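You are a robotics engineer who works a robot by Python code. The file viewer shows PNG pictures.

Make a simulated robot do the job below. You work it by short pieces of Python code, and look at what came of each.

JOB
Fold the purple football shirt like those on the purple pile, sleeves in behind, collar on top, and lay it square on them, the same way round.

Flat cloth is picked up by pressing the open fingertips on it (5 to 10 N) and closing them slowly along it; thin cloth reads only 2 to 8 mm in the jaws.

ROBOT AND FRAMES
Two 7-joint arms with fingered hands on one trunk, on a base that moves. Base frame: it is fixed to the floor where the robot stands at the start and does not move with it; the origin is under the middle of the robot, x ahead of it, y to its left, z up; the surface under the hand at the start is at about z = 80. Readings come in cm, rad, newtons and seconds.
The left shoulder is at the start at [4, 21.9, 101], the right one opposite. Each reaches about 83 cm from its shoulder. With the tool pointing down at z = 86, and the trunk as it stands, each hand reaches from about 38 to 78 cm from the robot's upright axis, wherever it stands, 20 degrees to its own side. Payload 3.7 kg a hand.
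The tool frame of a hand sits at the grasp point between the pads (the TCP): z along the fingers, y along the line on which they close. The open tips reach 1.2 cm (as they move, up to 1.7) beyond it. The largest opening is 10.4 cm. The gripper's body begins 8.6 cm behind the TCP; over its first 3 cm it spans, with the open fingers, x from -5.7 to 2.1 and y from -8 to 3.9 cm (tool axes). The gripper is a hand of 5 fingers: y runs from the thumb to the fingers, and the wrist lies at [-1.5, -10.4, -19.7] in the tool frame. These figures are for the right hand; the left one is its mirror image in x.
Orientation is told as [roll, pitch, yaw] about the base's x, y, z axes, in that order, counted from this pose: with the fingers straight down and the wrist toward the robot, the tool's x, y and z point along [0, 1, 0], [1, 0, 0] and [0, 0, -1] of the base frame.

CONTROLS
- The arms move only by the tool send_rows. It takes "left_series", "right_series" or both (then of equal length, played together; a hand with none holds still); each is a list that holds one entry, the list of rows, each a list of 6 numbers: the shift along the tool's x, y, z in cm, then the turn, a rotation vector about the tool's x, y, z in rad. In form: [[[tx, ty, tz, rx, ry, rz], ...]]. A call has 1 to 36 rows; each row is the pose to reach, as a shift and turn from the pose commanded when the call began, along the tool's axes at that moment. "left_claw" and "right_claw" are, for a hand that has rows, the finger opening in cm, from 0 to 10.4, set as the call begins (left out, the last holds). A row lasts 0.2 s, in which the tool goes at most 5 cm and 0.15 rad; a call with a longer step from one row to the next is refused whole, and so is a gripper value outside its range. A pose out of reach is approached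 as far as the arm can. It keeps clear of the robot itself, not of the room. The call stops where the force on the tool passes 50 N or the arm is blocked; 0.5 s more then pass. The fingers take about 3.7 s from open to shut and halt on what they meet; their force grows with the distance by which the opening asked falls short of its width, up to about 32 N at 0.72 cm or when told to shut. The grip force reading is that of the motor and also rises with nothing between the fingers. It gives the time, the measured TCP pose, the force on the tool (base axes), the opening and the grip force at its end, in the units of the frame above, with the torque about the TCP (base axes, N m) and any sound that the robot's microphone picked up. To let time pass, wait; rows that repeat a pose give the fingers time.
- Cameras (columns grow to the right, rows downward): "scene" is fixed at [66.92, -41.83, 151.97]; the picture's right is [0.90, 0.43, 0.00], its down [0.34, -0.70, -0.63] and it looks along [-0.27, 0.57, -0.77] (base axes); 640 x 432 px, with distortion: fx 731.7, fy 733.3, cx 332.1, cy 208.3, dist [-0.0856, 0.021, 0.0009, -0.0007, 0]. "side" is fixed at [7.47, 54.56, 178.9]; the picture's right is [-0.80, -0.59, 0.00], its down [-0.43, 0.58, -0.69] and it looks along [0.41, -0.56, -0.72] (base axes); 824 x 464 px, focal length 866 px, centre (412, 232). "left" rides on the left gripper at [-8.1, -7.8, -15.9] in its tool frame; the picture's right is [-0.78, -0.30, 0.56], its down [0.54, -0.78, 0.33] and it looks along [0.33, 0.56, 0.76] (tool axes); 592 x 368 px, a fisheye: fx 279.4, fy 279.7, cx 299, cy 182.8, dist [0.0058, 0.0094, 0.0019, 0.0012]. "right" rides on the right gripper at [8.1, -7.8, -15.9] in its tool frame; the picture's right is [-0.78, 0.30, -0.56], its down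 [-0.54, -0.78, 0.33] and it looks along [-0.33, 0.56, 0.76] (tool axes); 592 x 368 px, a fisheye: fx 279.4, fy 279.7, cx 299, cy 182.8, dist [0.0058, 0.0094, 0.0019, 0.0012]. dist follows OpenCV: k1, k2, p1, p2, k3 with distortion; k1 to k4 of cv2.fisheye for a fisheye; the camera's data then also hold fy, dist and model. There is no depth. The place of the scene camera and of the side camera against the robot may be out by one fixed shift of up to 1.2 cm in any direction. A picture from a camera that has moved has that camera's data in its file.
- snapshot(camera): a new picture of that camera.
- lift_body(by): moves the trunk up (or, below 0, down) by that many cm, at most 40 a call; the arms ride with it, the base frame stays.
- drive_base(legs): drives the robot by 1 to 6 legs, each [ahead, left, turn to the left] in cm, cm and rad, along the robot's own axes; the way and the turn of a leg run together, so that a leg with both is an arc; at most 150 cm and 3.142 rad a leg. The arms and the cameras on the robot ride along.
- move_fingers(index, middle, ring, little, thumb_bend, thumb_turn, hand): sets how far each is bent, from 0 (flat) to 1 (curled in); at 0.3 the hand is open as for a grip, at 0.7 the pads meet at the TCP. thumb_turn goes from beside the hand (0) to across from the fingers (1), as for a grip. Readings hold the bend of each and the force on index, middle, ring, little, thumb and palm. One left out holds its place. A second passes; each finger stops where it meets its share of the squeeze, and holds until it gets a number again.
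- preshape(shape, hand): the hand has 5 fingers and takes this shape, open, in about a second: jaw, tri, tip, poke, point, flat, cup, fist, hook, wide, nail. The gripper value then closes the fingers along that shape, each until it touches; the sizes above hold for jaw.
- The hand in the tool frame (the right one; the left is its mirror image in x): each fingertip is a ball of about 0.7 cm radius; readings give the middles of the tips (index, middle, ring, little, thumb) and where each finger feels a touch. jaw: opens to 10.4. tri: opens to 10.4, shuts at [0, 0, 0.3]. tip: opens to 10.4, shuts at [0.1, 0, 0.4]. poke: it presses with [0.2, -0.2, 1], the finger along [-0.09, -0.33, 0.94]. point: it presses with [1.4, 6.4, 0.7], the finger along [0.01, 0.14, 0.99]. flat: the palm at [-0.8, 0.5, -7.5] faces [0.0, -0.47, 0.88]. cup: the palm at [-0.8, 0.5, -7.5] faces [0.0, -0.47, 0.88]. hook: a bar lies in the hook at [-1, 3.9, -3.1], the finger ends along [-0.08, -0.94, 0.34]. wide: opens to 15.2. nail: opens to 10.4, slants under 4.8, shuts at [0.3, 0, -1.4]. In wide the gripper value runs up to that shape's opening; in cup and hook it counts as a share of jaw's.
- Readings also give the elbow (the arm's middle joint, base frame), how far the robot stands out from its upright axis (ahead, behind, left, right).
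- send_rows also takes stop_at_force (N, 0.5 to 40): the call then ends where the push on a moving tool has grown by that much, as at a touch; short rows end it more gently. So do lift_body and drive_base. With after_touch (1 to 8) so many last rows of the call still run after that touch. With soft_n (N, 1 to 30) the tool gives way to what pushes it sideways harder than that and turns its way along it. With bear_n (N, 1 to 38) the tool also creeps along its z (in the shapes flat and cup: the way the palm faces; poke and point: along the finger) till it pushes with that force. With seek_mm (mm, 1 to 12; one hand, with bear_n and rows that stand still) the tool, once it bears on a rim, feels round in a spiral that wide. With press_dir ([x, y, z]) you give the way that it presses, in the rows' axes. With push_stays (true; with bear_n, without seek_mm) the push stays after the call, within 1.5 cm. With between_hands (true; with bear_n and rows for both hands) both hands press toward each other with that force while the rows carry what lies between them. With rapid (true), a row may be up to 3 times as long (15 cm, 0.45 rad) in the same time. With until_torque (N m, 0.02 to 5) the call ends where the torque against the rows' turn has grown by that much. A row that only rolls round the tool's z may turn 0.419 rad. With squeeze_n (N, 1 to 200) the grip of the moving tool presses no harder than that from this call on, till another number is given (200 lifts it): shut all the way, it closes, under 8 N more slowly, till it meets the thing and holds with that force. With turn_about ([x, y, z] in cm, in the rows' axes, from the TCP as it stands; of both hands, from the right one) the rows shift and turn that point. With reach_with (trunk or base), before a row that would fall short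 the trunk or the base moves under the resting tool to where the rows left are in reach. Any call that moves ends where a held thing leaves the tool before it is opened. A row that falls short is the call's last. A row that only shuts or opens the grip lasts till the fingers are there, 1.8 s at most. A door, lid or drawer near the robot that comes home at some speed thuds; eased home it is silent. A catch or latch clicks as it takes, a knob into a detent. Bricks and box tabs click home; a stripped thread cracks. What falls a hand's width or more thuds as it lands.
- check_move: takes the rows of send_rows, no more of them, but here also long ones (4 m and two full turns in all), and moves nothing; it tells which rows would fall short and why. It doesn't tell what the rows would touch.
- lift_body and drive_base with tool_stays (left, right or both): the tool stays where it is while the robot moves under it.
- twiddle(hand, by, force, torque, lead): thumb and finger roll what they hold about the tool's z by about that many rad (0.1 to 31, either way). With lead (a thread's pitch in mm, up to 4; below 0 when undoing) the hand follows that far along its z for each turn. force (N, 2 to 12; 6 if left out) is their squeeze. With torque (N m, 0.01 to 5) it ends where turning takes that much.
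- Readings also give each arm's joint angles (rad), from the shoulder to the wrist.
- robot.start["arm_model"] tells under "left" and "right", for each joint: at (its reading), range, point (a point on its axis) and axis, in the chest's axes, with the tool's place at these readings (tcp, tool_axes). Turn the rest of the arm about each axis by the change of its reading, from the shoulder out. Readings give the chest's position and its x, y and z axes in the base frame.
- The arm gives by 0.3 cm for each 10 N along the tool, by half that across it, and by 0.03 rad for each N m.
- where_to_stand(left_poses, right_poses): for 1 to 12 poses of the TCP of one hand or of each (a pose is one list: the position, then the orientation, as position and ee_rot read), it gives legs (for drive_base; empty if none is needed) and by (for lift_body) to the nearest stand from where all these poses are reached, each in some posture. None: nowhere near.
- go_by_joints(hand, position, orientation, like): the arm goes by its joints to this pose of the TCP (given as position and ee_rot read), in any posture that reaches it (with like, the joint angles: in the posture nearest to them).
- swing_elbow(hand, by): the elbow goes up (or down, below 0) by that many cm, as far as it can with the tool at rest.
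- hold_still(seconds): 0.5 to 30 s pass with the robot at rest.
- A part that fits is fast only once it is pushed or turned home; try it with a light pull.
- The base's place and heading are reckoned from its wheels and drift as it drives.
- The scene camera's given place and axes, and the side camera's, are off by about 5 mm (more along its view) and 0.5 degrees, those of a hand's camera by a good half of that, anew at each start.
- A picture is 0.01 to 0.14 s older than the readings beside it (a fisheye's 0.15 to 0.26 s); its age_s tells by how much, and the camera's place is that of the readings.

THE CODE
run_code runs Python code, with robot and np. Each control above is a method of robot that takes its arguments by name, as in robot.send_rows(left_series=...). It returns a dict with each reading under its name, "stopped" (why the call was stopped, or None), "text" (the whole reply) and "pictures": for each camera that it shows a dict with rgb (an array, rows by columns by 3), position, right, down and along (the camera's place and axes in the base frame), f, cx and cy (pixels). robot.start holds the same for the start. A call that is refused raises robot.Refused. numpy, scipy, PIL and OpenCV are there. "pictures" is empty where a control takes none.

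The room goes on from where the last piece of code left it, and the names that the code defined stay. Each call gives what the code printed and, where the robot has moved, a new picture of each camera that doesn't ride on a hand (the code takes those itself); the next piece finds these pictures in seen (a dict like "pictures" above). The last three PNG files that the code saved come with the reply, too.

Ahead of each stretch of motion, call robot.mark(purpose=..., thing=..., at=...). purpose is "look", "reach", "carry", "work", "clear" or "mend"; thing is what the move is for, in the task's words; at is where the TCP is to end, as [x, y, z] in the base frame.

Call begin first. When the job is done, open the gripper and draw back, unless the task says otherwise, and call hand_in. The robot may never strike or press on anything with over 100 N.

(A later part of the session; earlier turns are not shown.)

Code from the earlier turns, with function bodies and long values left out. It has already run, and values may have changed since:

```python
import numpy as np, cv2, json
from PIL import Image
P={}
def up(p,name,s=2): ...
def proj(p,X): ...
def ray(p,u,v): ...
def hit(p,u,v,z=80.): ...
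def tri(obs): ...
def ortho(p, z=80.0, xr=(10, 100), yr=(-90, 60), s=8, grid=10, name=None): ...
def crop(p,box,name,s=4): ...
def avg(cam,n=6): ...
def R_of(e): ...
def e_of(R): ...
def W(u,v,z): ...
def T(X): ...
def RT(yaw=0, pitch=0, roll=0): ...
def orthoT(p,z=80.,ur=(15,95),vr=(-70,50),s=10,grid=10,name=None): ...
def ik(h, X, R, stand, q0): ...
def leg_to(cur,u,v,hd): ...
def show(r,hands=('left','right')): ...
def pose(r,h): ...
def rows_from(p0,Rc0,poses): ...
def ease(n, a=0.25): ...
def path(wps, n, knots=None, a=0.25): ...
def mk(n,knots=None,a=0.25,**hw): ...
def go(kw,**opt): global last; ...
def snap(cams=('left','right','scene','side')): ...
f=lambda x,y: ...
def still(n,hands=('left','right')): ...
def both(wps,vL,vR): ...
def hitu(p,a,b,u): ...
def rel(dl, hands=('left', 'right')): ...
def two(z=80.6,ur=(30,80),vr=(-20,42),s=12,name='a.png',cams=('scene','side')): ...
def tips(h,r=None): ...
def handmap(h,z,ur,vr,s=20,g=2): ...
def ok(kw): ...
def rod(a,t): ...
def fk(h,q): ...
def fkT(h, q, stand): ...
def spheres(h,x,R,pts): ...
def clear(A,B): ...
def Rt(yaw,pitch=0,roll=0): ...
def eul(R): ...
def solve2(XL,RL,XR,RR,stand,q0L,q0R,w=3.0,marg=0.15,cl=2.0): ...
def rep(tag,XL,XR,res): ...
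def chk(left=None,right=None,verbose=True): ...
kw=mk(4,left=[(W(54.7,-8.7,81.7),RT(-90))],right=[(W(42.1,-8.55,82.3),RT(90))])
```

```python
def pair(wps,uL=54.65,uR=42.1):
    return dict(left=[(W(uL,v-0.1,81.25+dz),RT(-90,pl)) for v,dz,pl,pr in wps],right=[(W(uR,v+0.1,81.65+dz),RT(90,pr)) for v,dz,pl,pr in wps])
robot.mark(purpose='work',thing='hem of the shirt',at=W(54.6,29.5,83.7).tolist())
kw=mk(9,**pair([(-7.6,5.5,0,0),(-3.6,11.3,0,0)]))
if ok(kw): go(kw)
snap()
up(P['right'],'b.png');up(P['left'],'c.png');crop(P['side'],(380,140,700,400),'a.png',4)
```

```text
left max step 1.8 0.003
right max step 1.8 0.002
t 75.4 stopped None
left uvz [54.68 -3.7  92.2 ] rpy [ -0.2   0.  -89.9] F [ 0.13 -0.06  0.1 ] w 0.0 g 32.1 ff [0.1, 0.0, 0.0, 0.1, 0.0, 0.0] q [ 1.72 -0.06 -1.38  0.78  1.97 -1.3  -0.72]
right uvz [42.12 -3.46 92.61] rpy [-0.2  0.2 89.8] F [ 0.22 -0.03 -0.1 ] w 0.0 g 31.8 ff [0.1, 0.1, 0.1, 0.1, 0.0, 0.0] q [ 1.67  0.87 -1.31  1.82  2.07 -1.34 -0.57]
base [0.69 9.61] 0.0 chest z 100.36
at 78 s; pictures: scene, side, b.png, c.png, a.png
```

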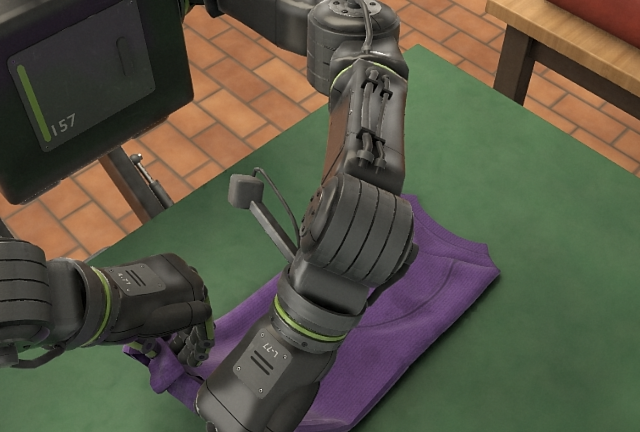

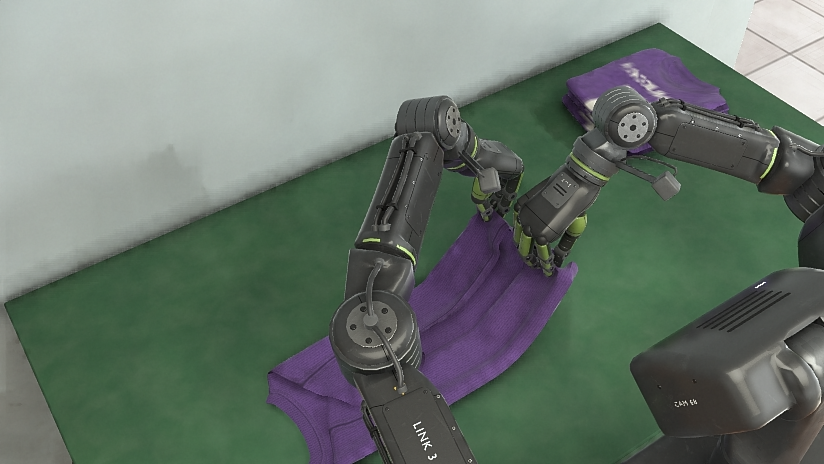

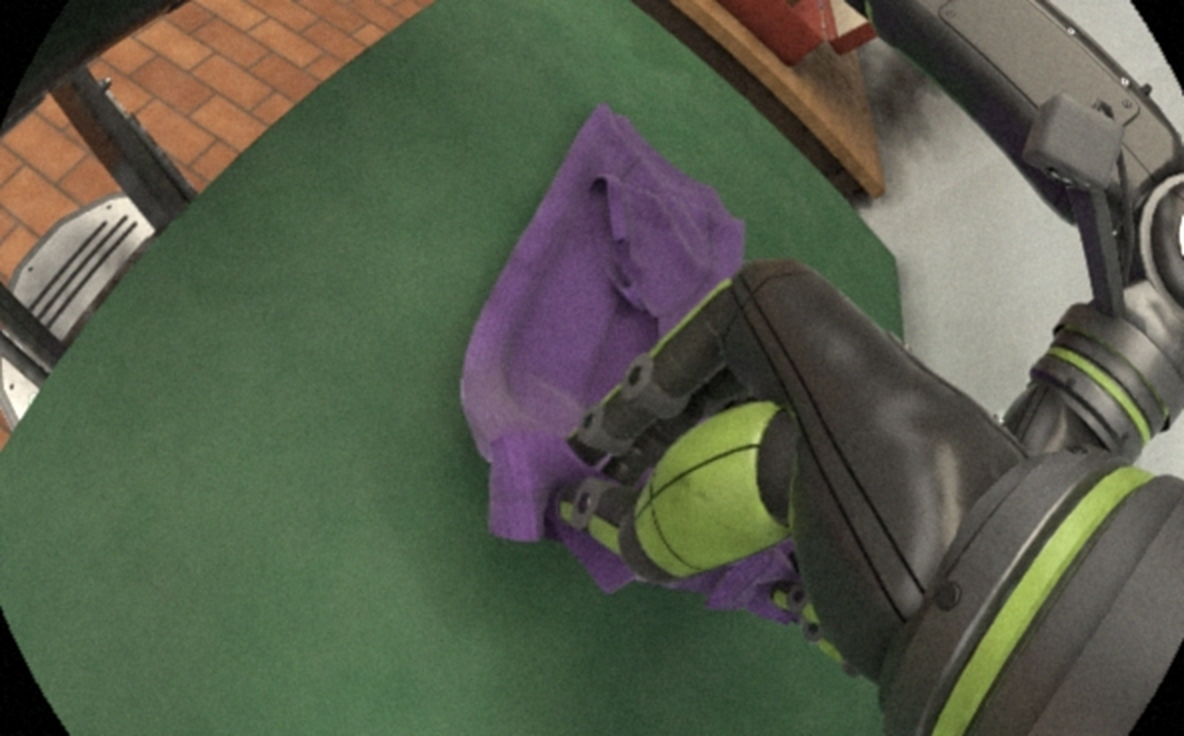

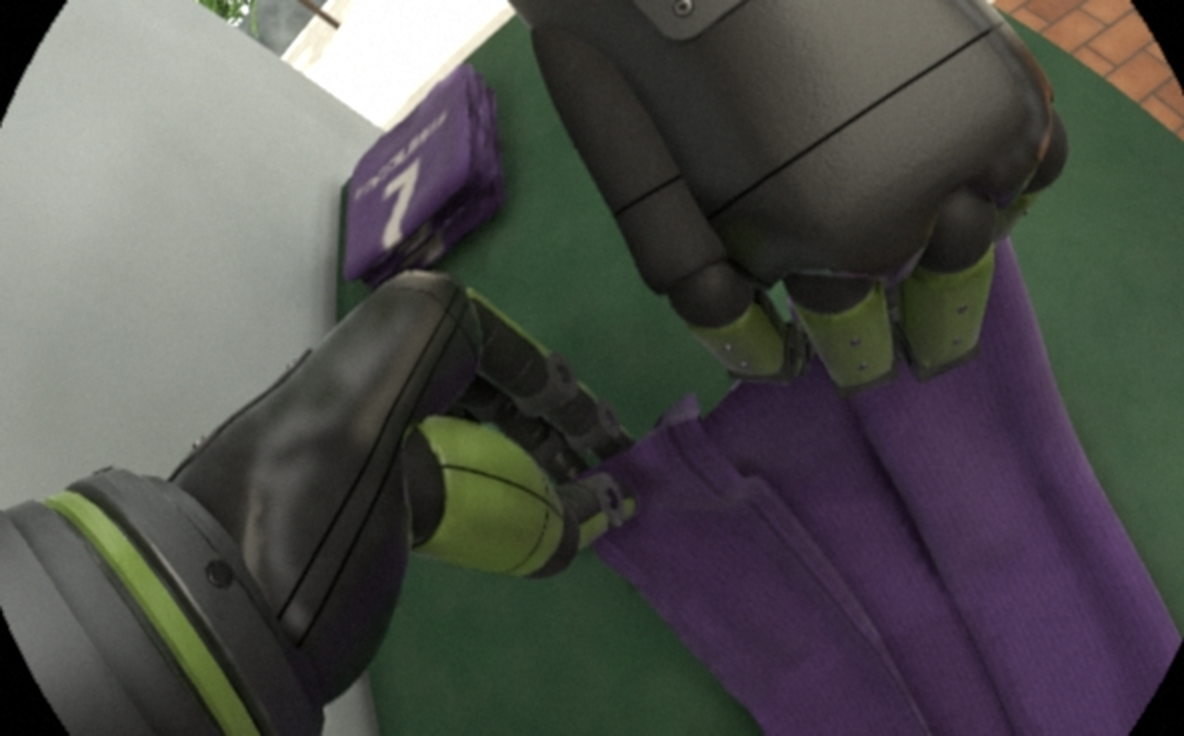

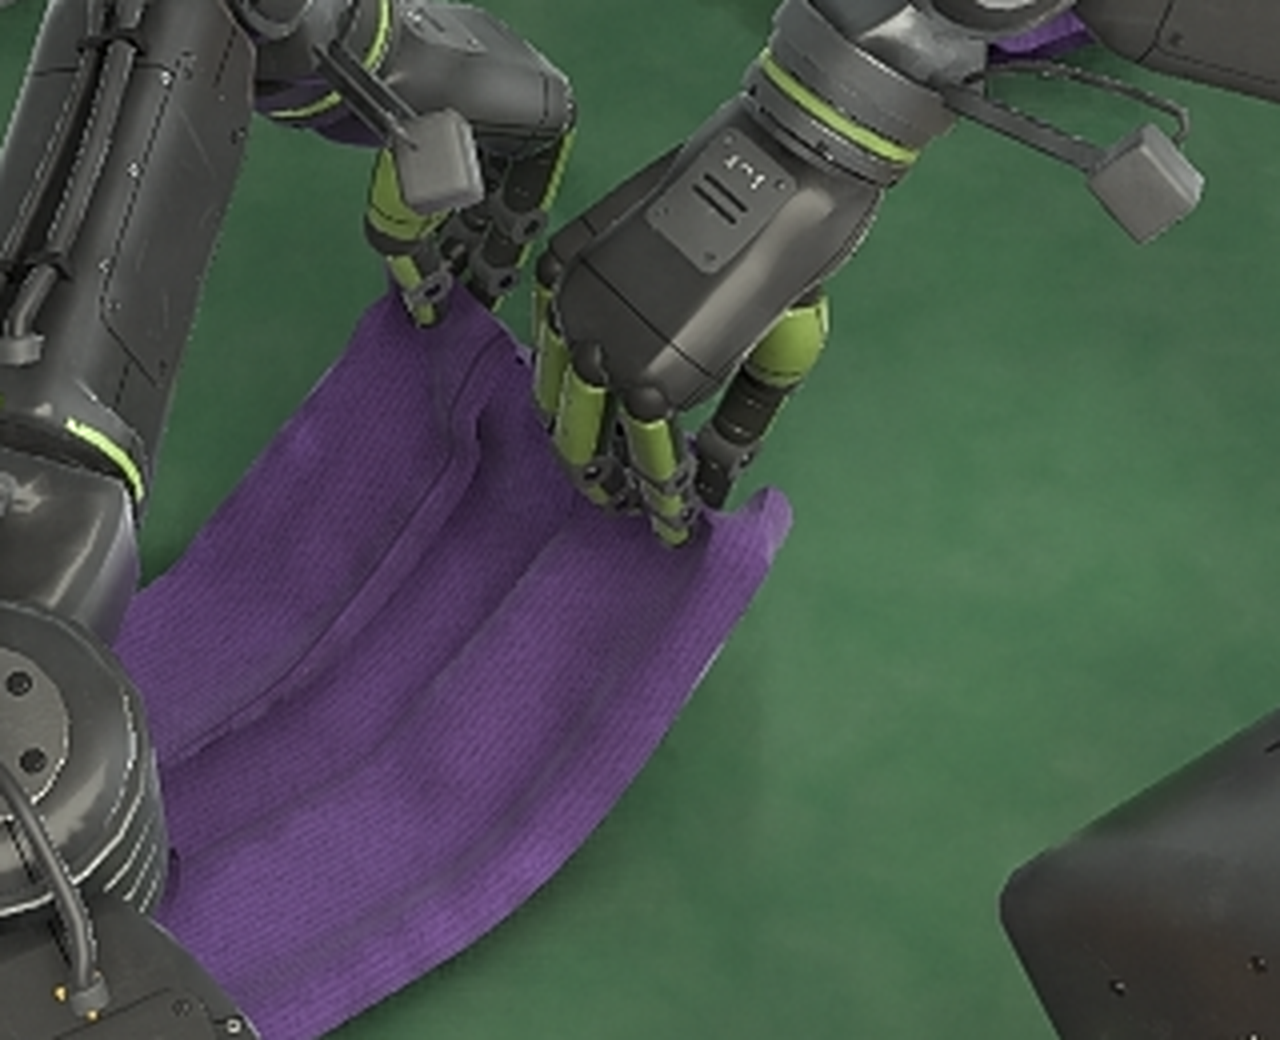

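```python
kw=mk(20,**pair([(2.5,15.6,-3,2),(10.5,17.3,-8,5),(20,14.8,-14,9),(26.5,8.5,-19,12),(29.3,3.6,-22,14)]))
if ok(kw): go(kw)
snap()
up(P['right'],'b.png');up(P['left'],'c.png');two(z=81.5,ur=(30,65),vr=(0,42),s=18)
```

```text
left max step 2.63 0.028
right max step 2.64 0.018
t 85.6 stopped None
left uvz [54.77 29.17 84.88] rpy [  0.2 -22.  -90.2] F [-1.04 -0.06 -0.7 ] w 0.0 g 31.7 ff [0.0, 0.1, 0.0, 0.0, 0.0, 0.1] q [ 1.34  0.81 -1.18  1.15  2.31 -1.39 -1.3 ]
right uvz [41.91 29.39 85.2 ] rpy [ 0.4 14.2 90.5] F [1.1  0.18 0.4 ] w 0.0 g 31.6 ff [0.1, 0.1, 0.1, 0.1, 0.0, 0.0] q [ 1.74 -0.21 -1.58  1.13  1.85 -1.22 -0.26]
base [0.7  9.62] 0.0 chest z 100.47
at 86 s; pictures: scene, side, b.png, c.png, a.png
```

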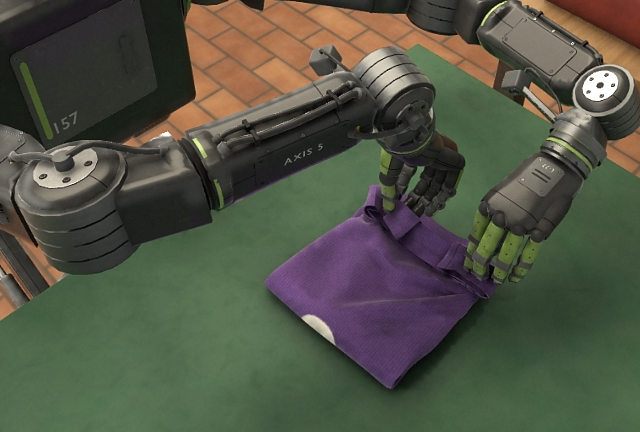

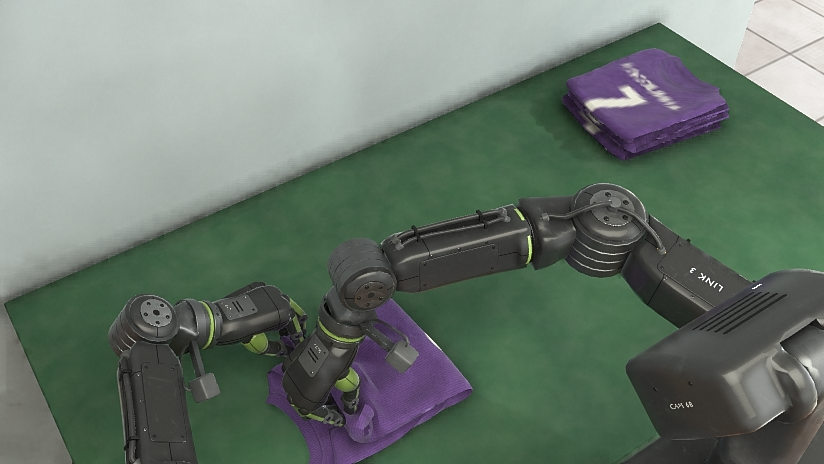

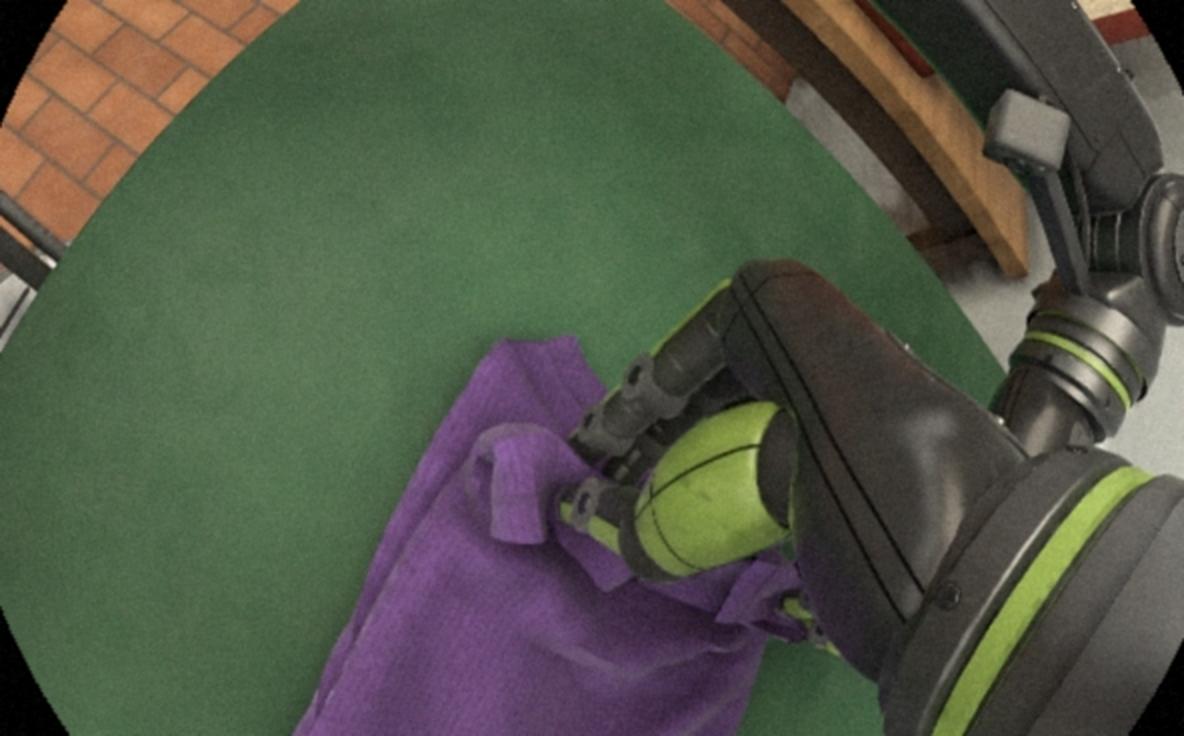

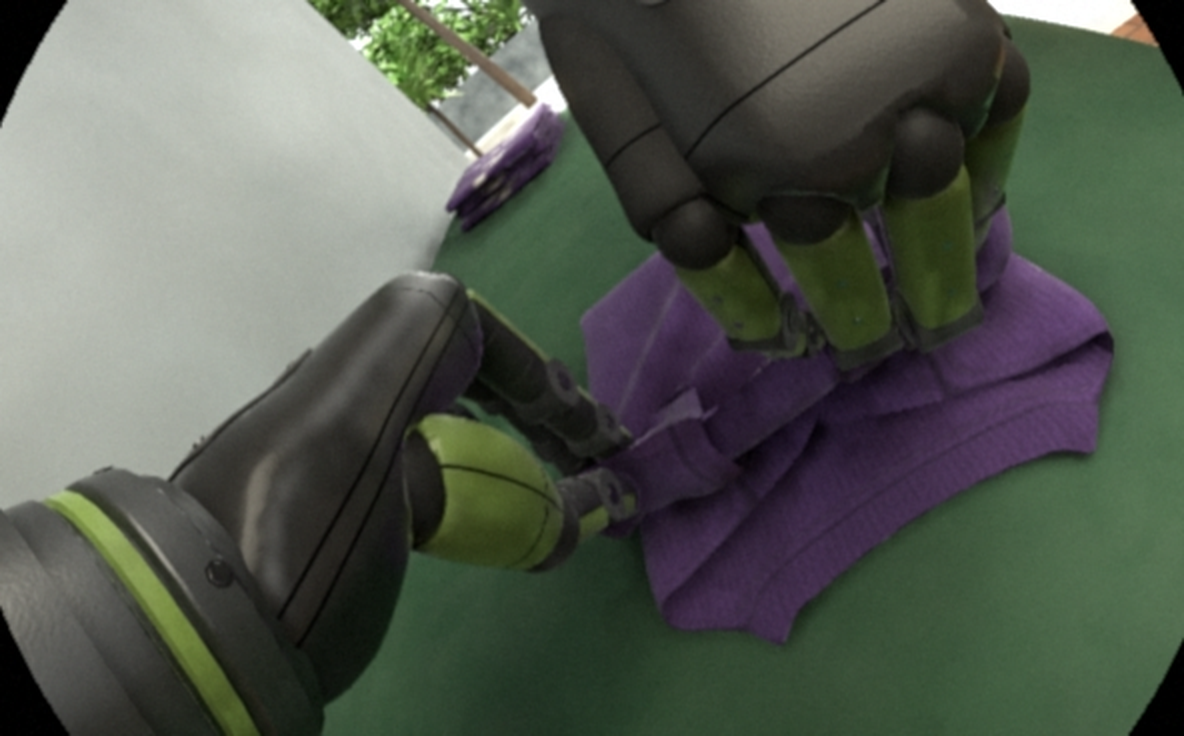

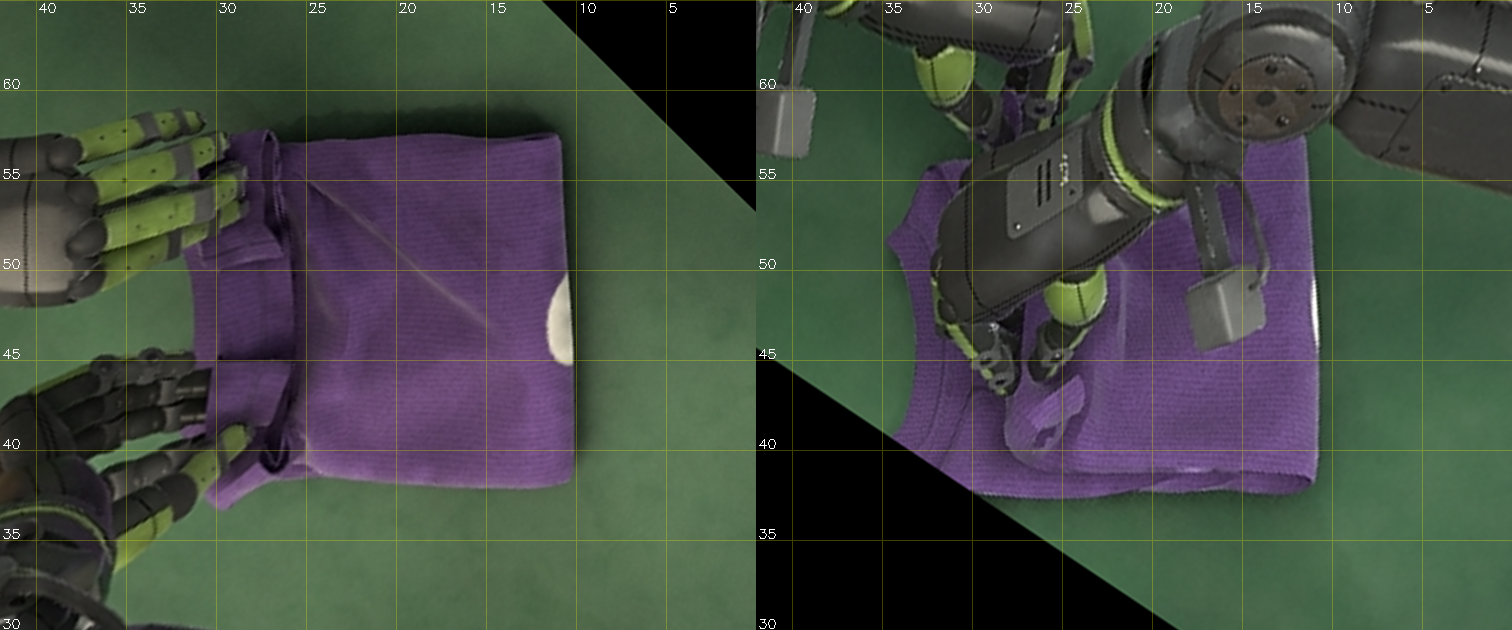

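```python
robot.mark(purpose='work',thing='hem of the shirt',at=W(54.6,26.4,84.2).tolist())
kw=mk(8,**pair([(26.3,8.0,-20,12),(21.8,11.0,-18,10)]))
if ok(kw): go(kw)
snap()
up(P['right'],'b.png');up(P['left'],'c.png');two(z=81.5,ur=(30,65),vr=(0,42),s=18)
```

```text
left max step 1.67 0.011
right max step 1.68 0.012
t 87.8 stopped None
left uvz [54.66 21.74 92.23] rpy [ -0.1 -18.3 -89.7] F [-0.57  0.11 -0.9 ] w 0.0 g 31.8 ff [0.0, 0.0, 0.0, 0.0, 0.0, 0.0] q [ 1.52  0.69 -1.22  1.24  2.24 -1.33 -1.02]
right uvz [42.03 21.95 92.7 ] rpy [-0.2 10.1 89.9] F [0.66 0.24 0.3 ] w 0.0 g 31.7 ff [0.0, 0.0, 0.0, 0.0, 0.0, 0.0] q [ 1.83  0.07 -1.47  1.4   1.91 -1.27 -0.22]
base [0.69 9.61] 0.0 chest z 100.49
at 88 s; pictures: scene, side, b.png, c.png, a.png
```

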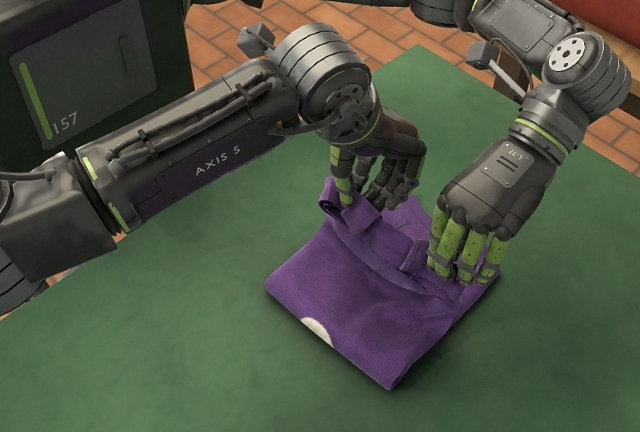

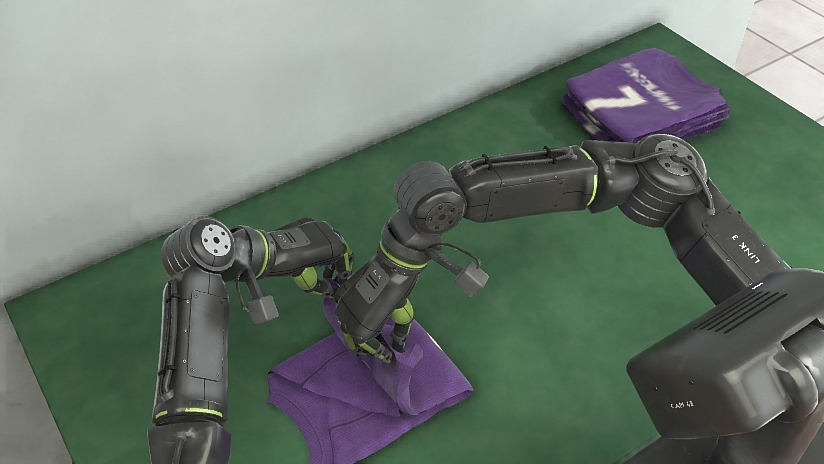

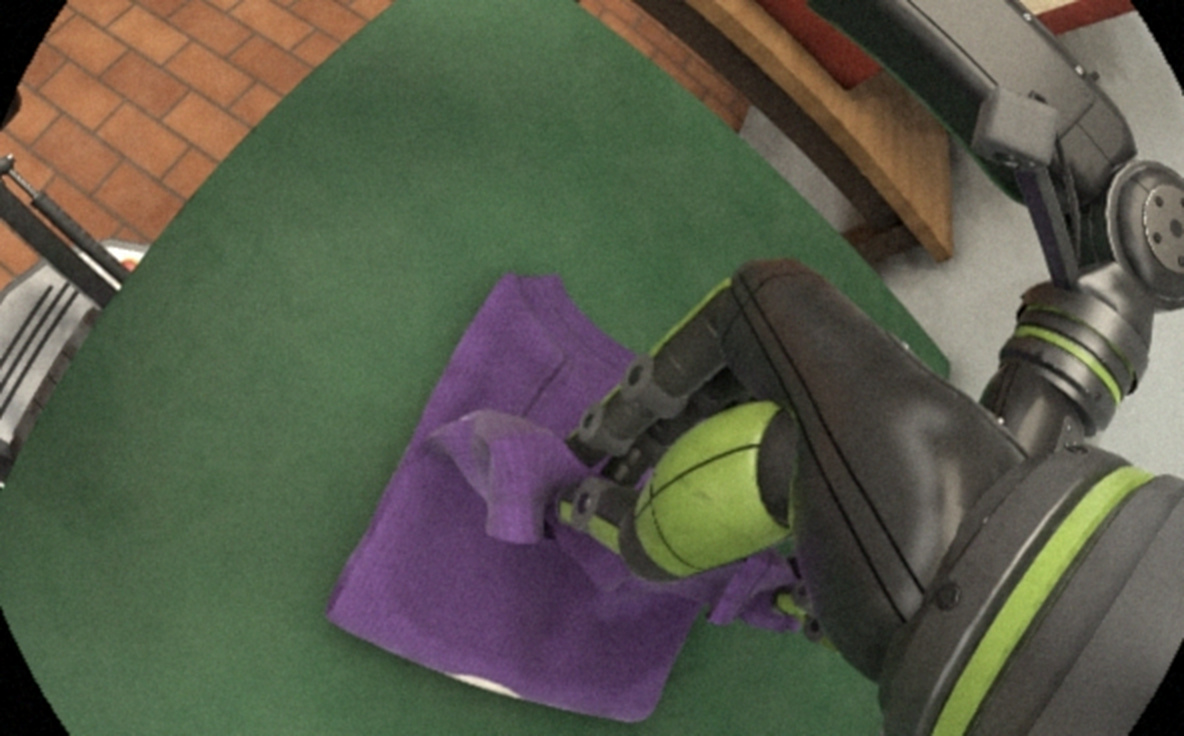

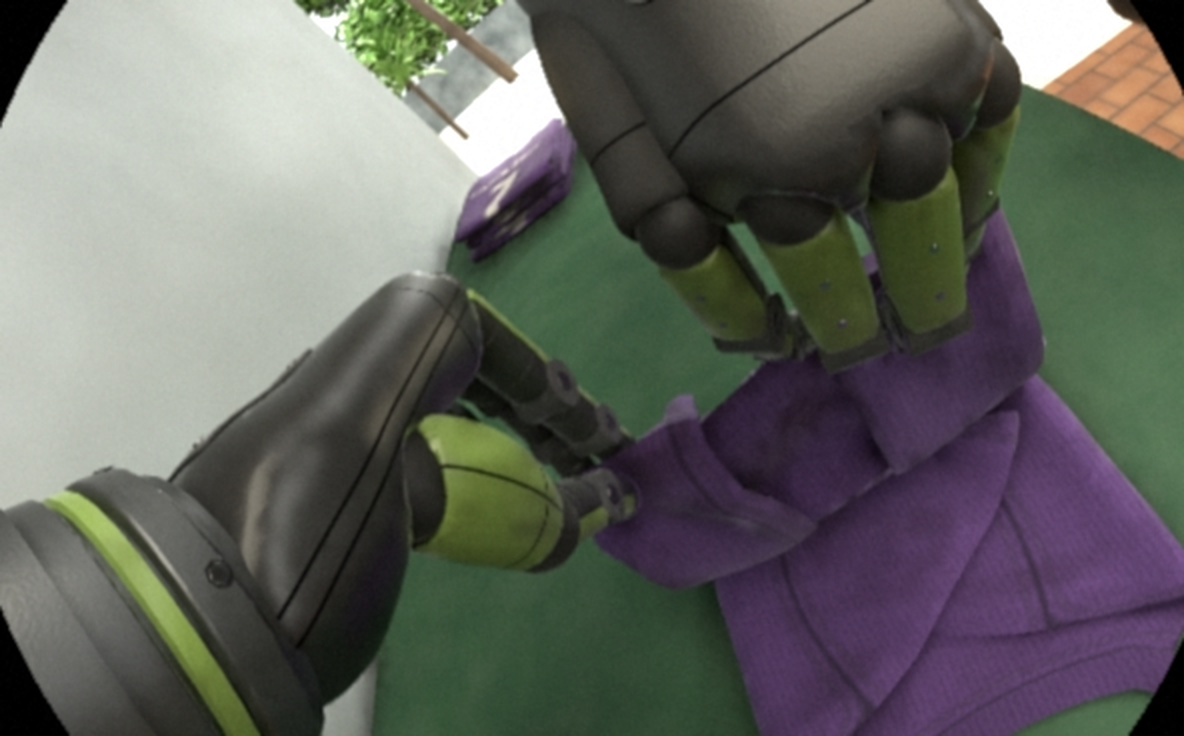

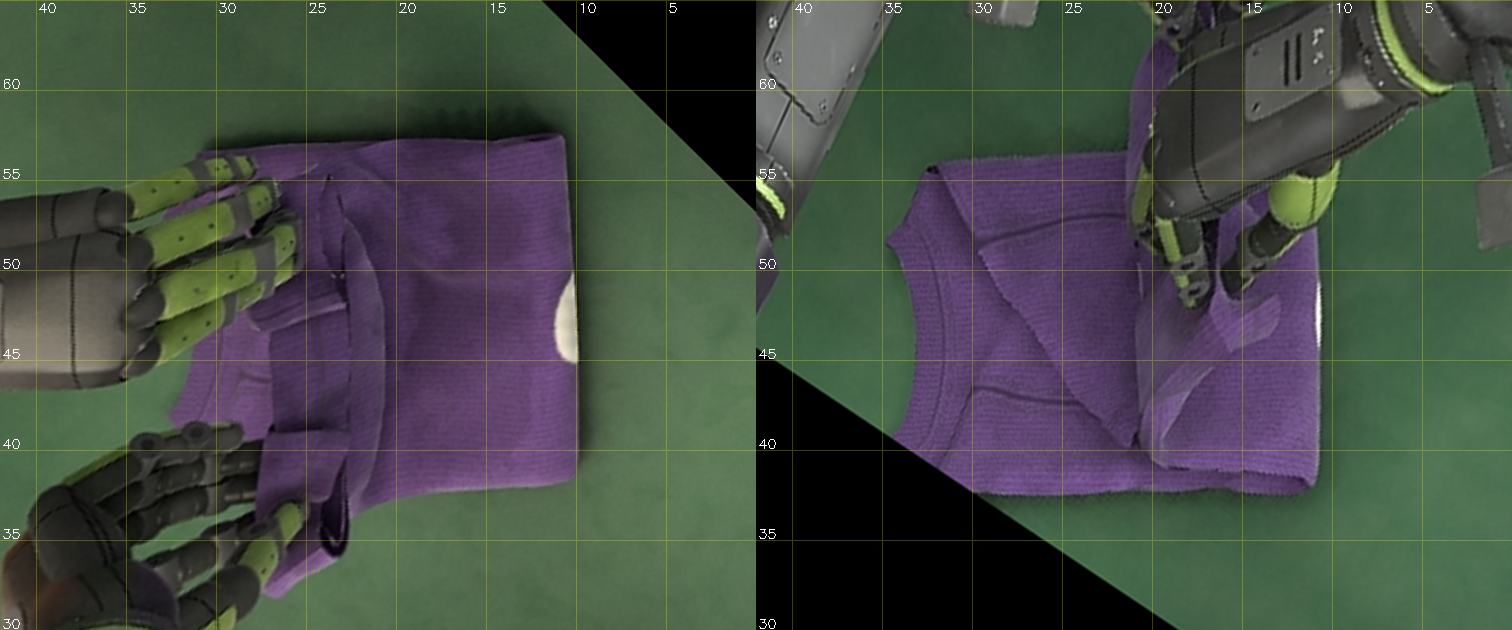

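```python
robot.mark(purpose='mend',thing='hem of the shirt',at=W(54.6,26.4,84.2).tolist())
kw=mk(9,**pair([(15.5,16.2,-13,8),(8.8,18.6,-8,5)]))
if ok(kw): go(kw)
snap()
crop(P['side'],(240,170,620,464),'a.png',4)
up(P['right'],'b.png')
```

```text
left max step 2.16 0.026
right max step 2.17 0.016
t 90.8 stopped None
left uvz [54.6   8.69 99.76] rpy [ -0.2  -7.8 -90.4] F [-0.29  0.21 -0.4 ] w 0.0 g 32.1 ff [0.0, 0.1, 0.0, 0.0, 0.1, 0.0] q [ 1.76  0.31 -1.29  1.04  2.12 -1.39 -0.76]
right uvz [ 42.12   8.88 100.12] rpy [ 0.1  5.1 89.9] F [0.41 0.04 0.1 ] w 0.0 g 31.7 ff [0.0, 0.0, 0.0, 0.1, 0.0, 0.0] q [ 1.87  0.45 -1.32  1.59  2.05 -1.41 -0.32]
base [0.69 9.61] 0.0 chest z 100.67
at 91 s; pictures: scene, side, a.png, b.png
```

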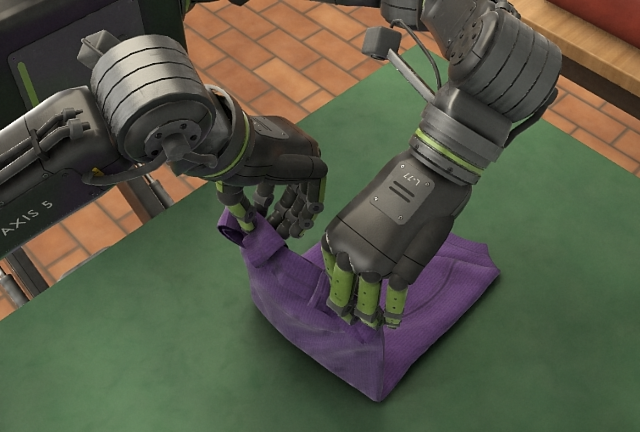

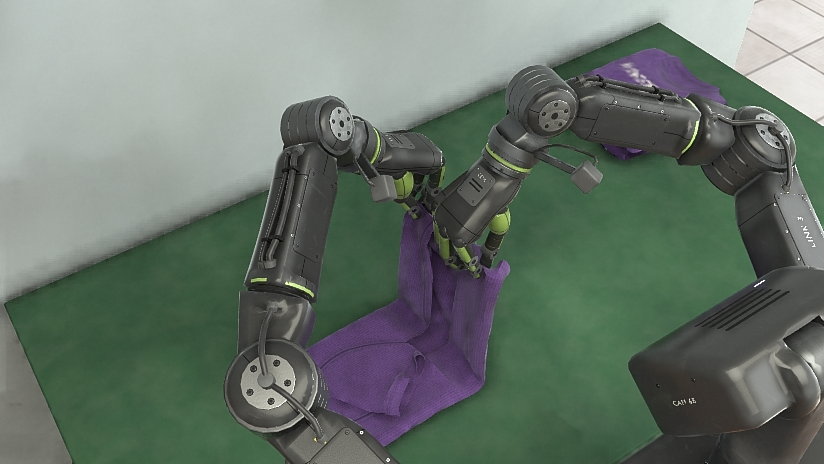

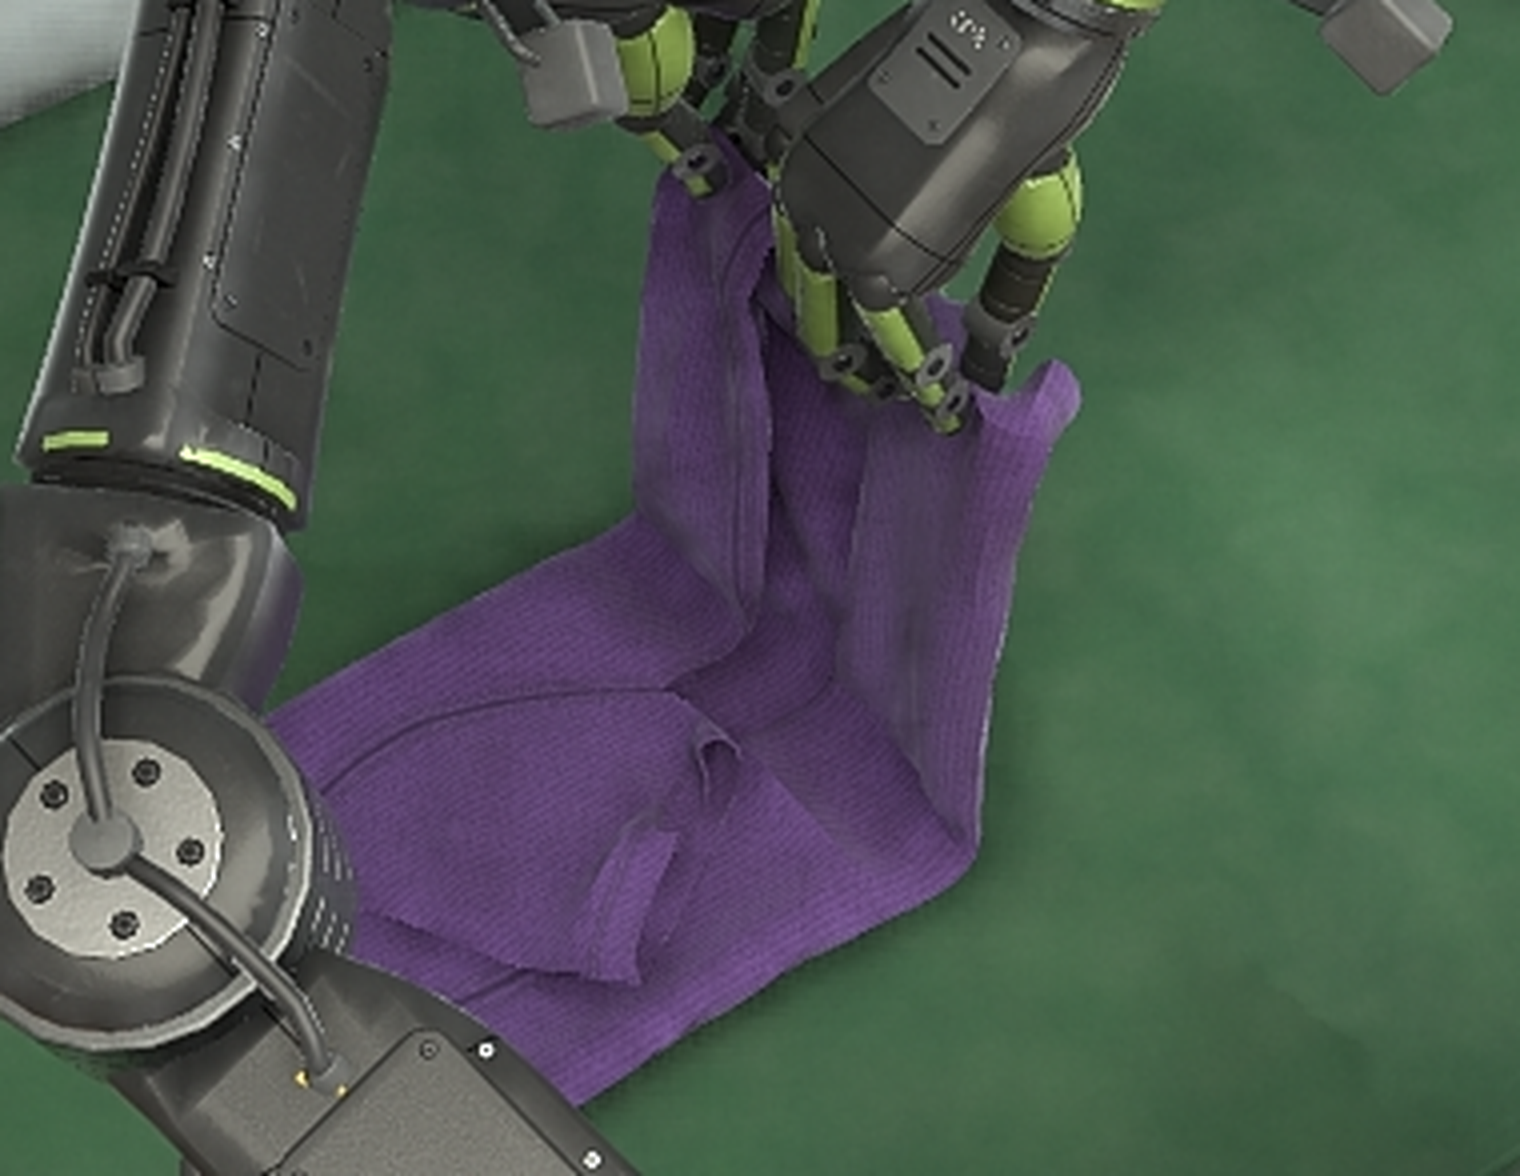

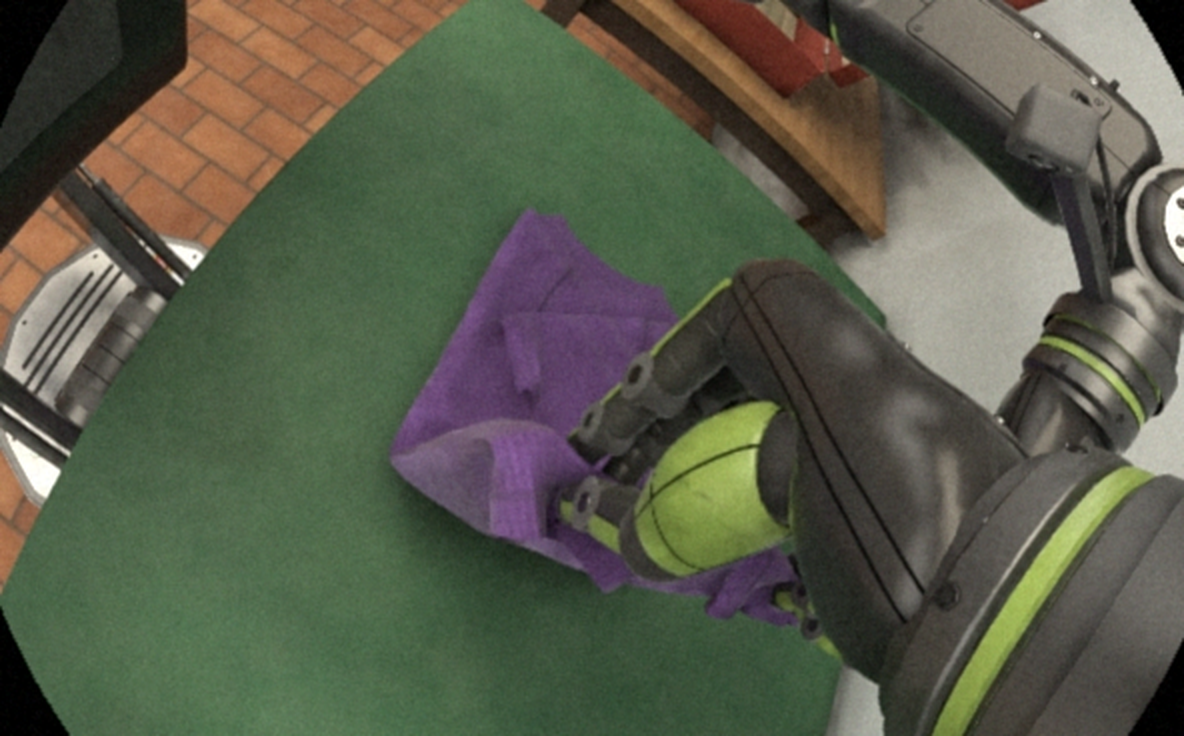

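```python
robot.mark(purpose='work',thing='hem of the shirt',at=W(54.6,26.4,84.2).tolist())
kw=mk(15,**pair([(11,16.6,-9,6),(17,13.4,-14,9),(23,7.8,-19,12),(26.4,3.0,-22,14)]))
if ok(kw): go(kw)
snap()
up(P['right'],'b.png');up(P['left'],'c.png');two(z=81.5,ur=(30,65),vr=(0,42),s=18)
```

```text
left max step 1.99 0.027
right max step 2.0 0.016
t 94.9 stopped None
left uvz [54.66 26.21 84.3 ] rpy [ -0.  -21.8 -89.9] F [-0.85  0.01 -0.8 ] w 0.0 g 32.5 ff [0.0, 0.1, 0.1, 0.0, 0.0, 0.0] q [ 1.34  0.78 -1.2   1.21  2.3  -1.31 -1.25]
right uvz [42.09 26.56 84.84] rpy [ 0.2 13.6 90. ] F [1.04 0.06 0.5 ] w 0.0 g 31.9 ff [0.1, 0.0, 0.0, 0.1, 0.0, 0.1] q [ 1.72 -0.1  -1.57  1.26  1.81 -1.2  -0.22]
base [0.7  9.62] 0.0 chest z 100.48
at 96 s; pictures: scene, side, b.png, c.png, a.png
```

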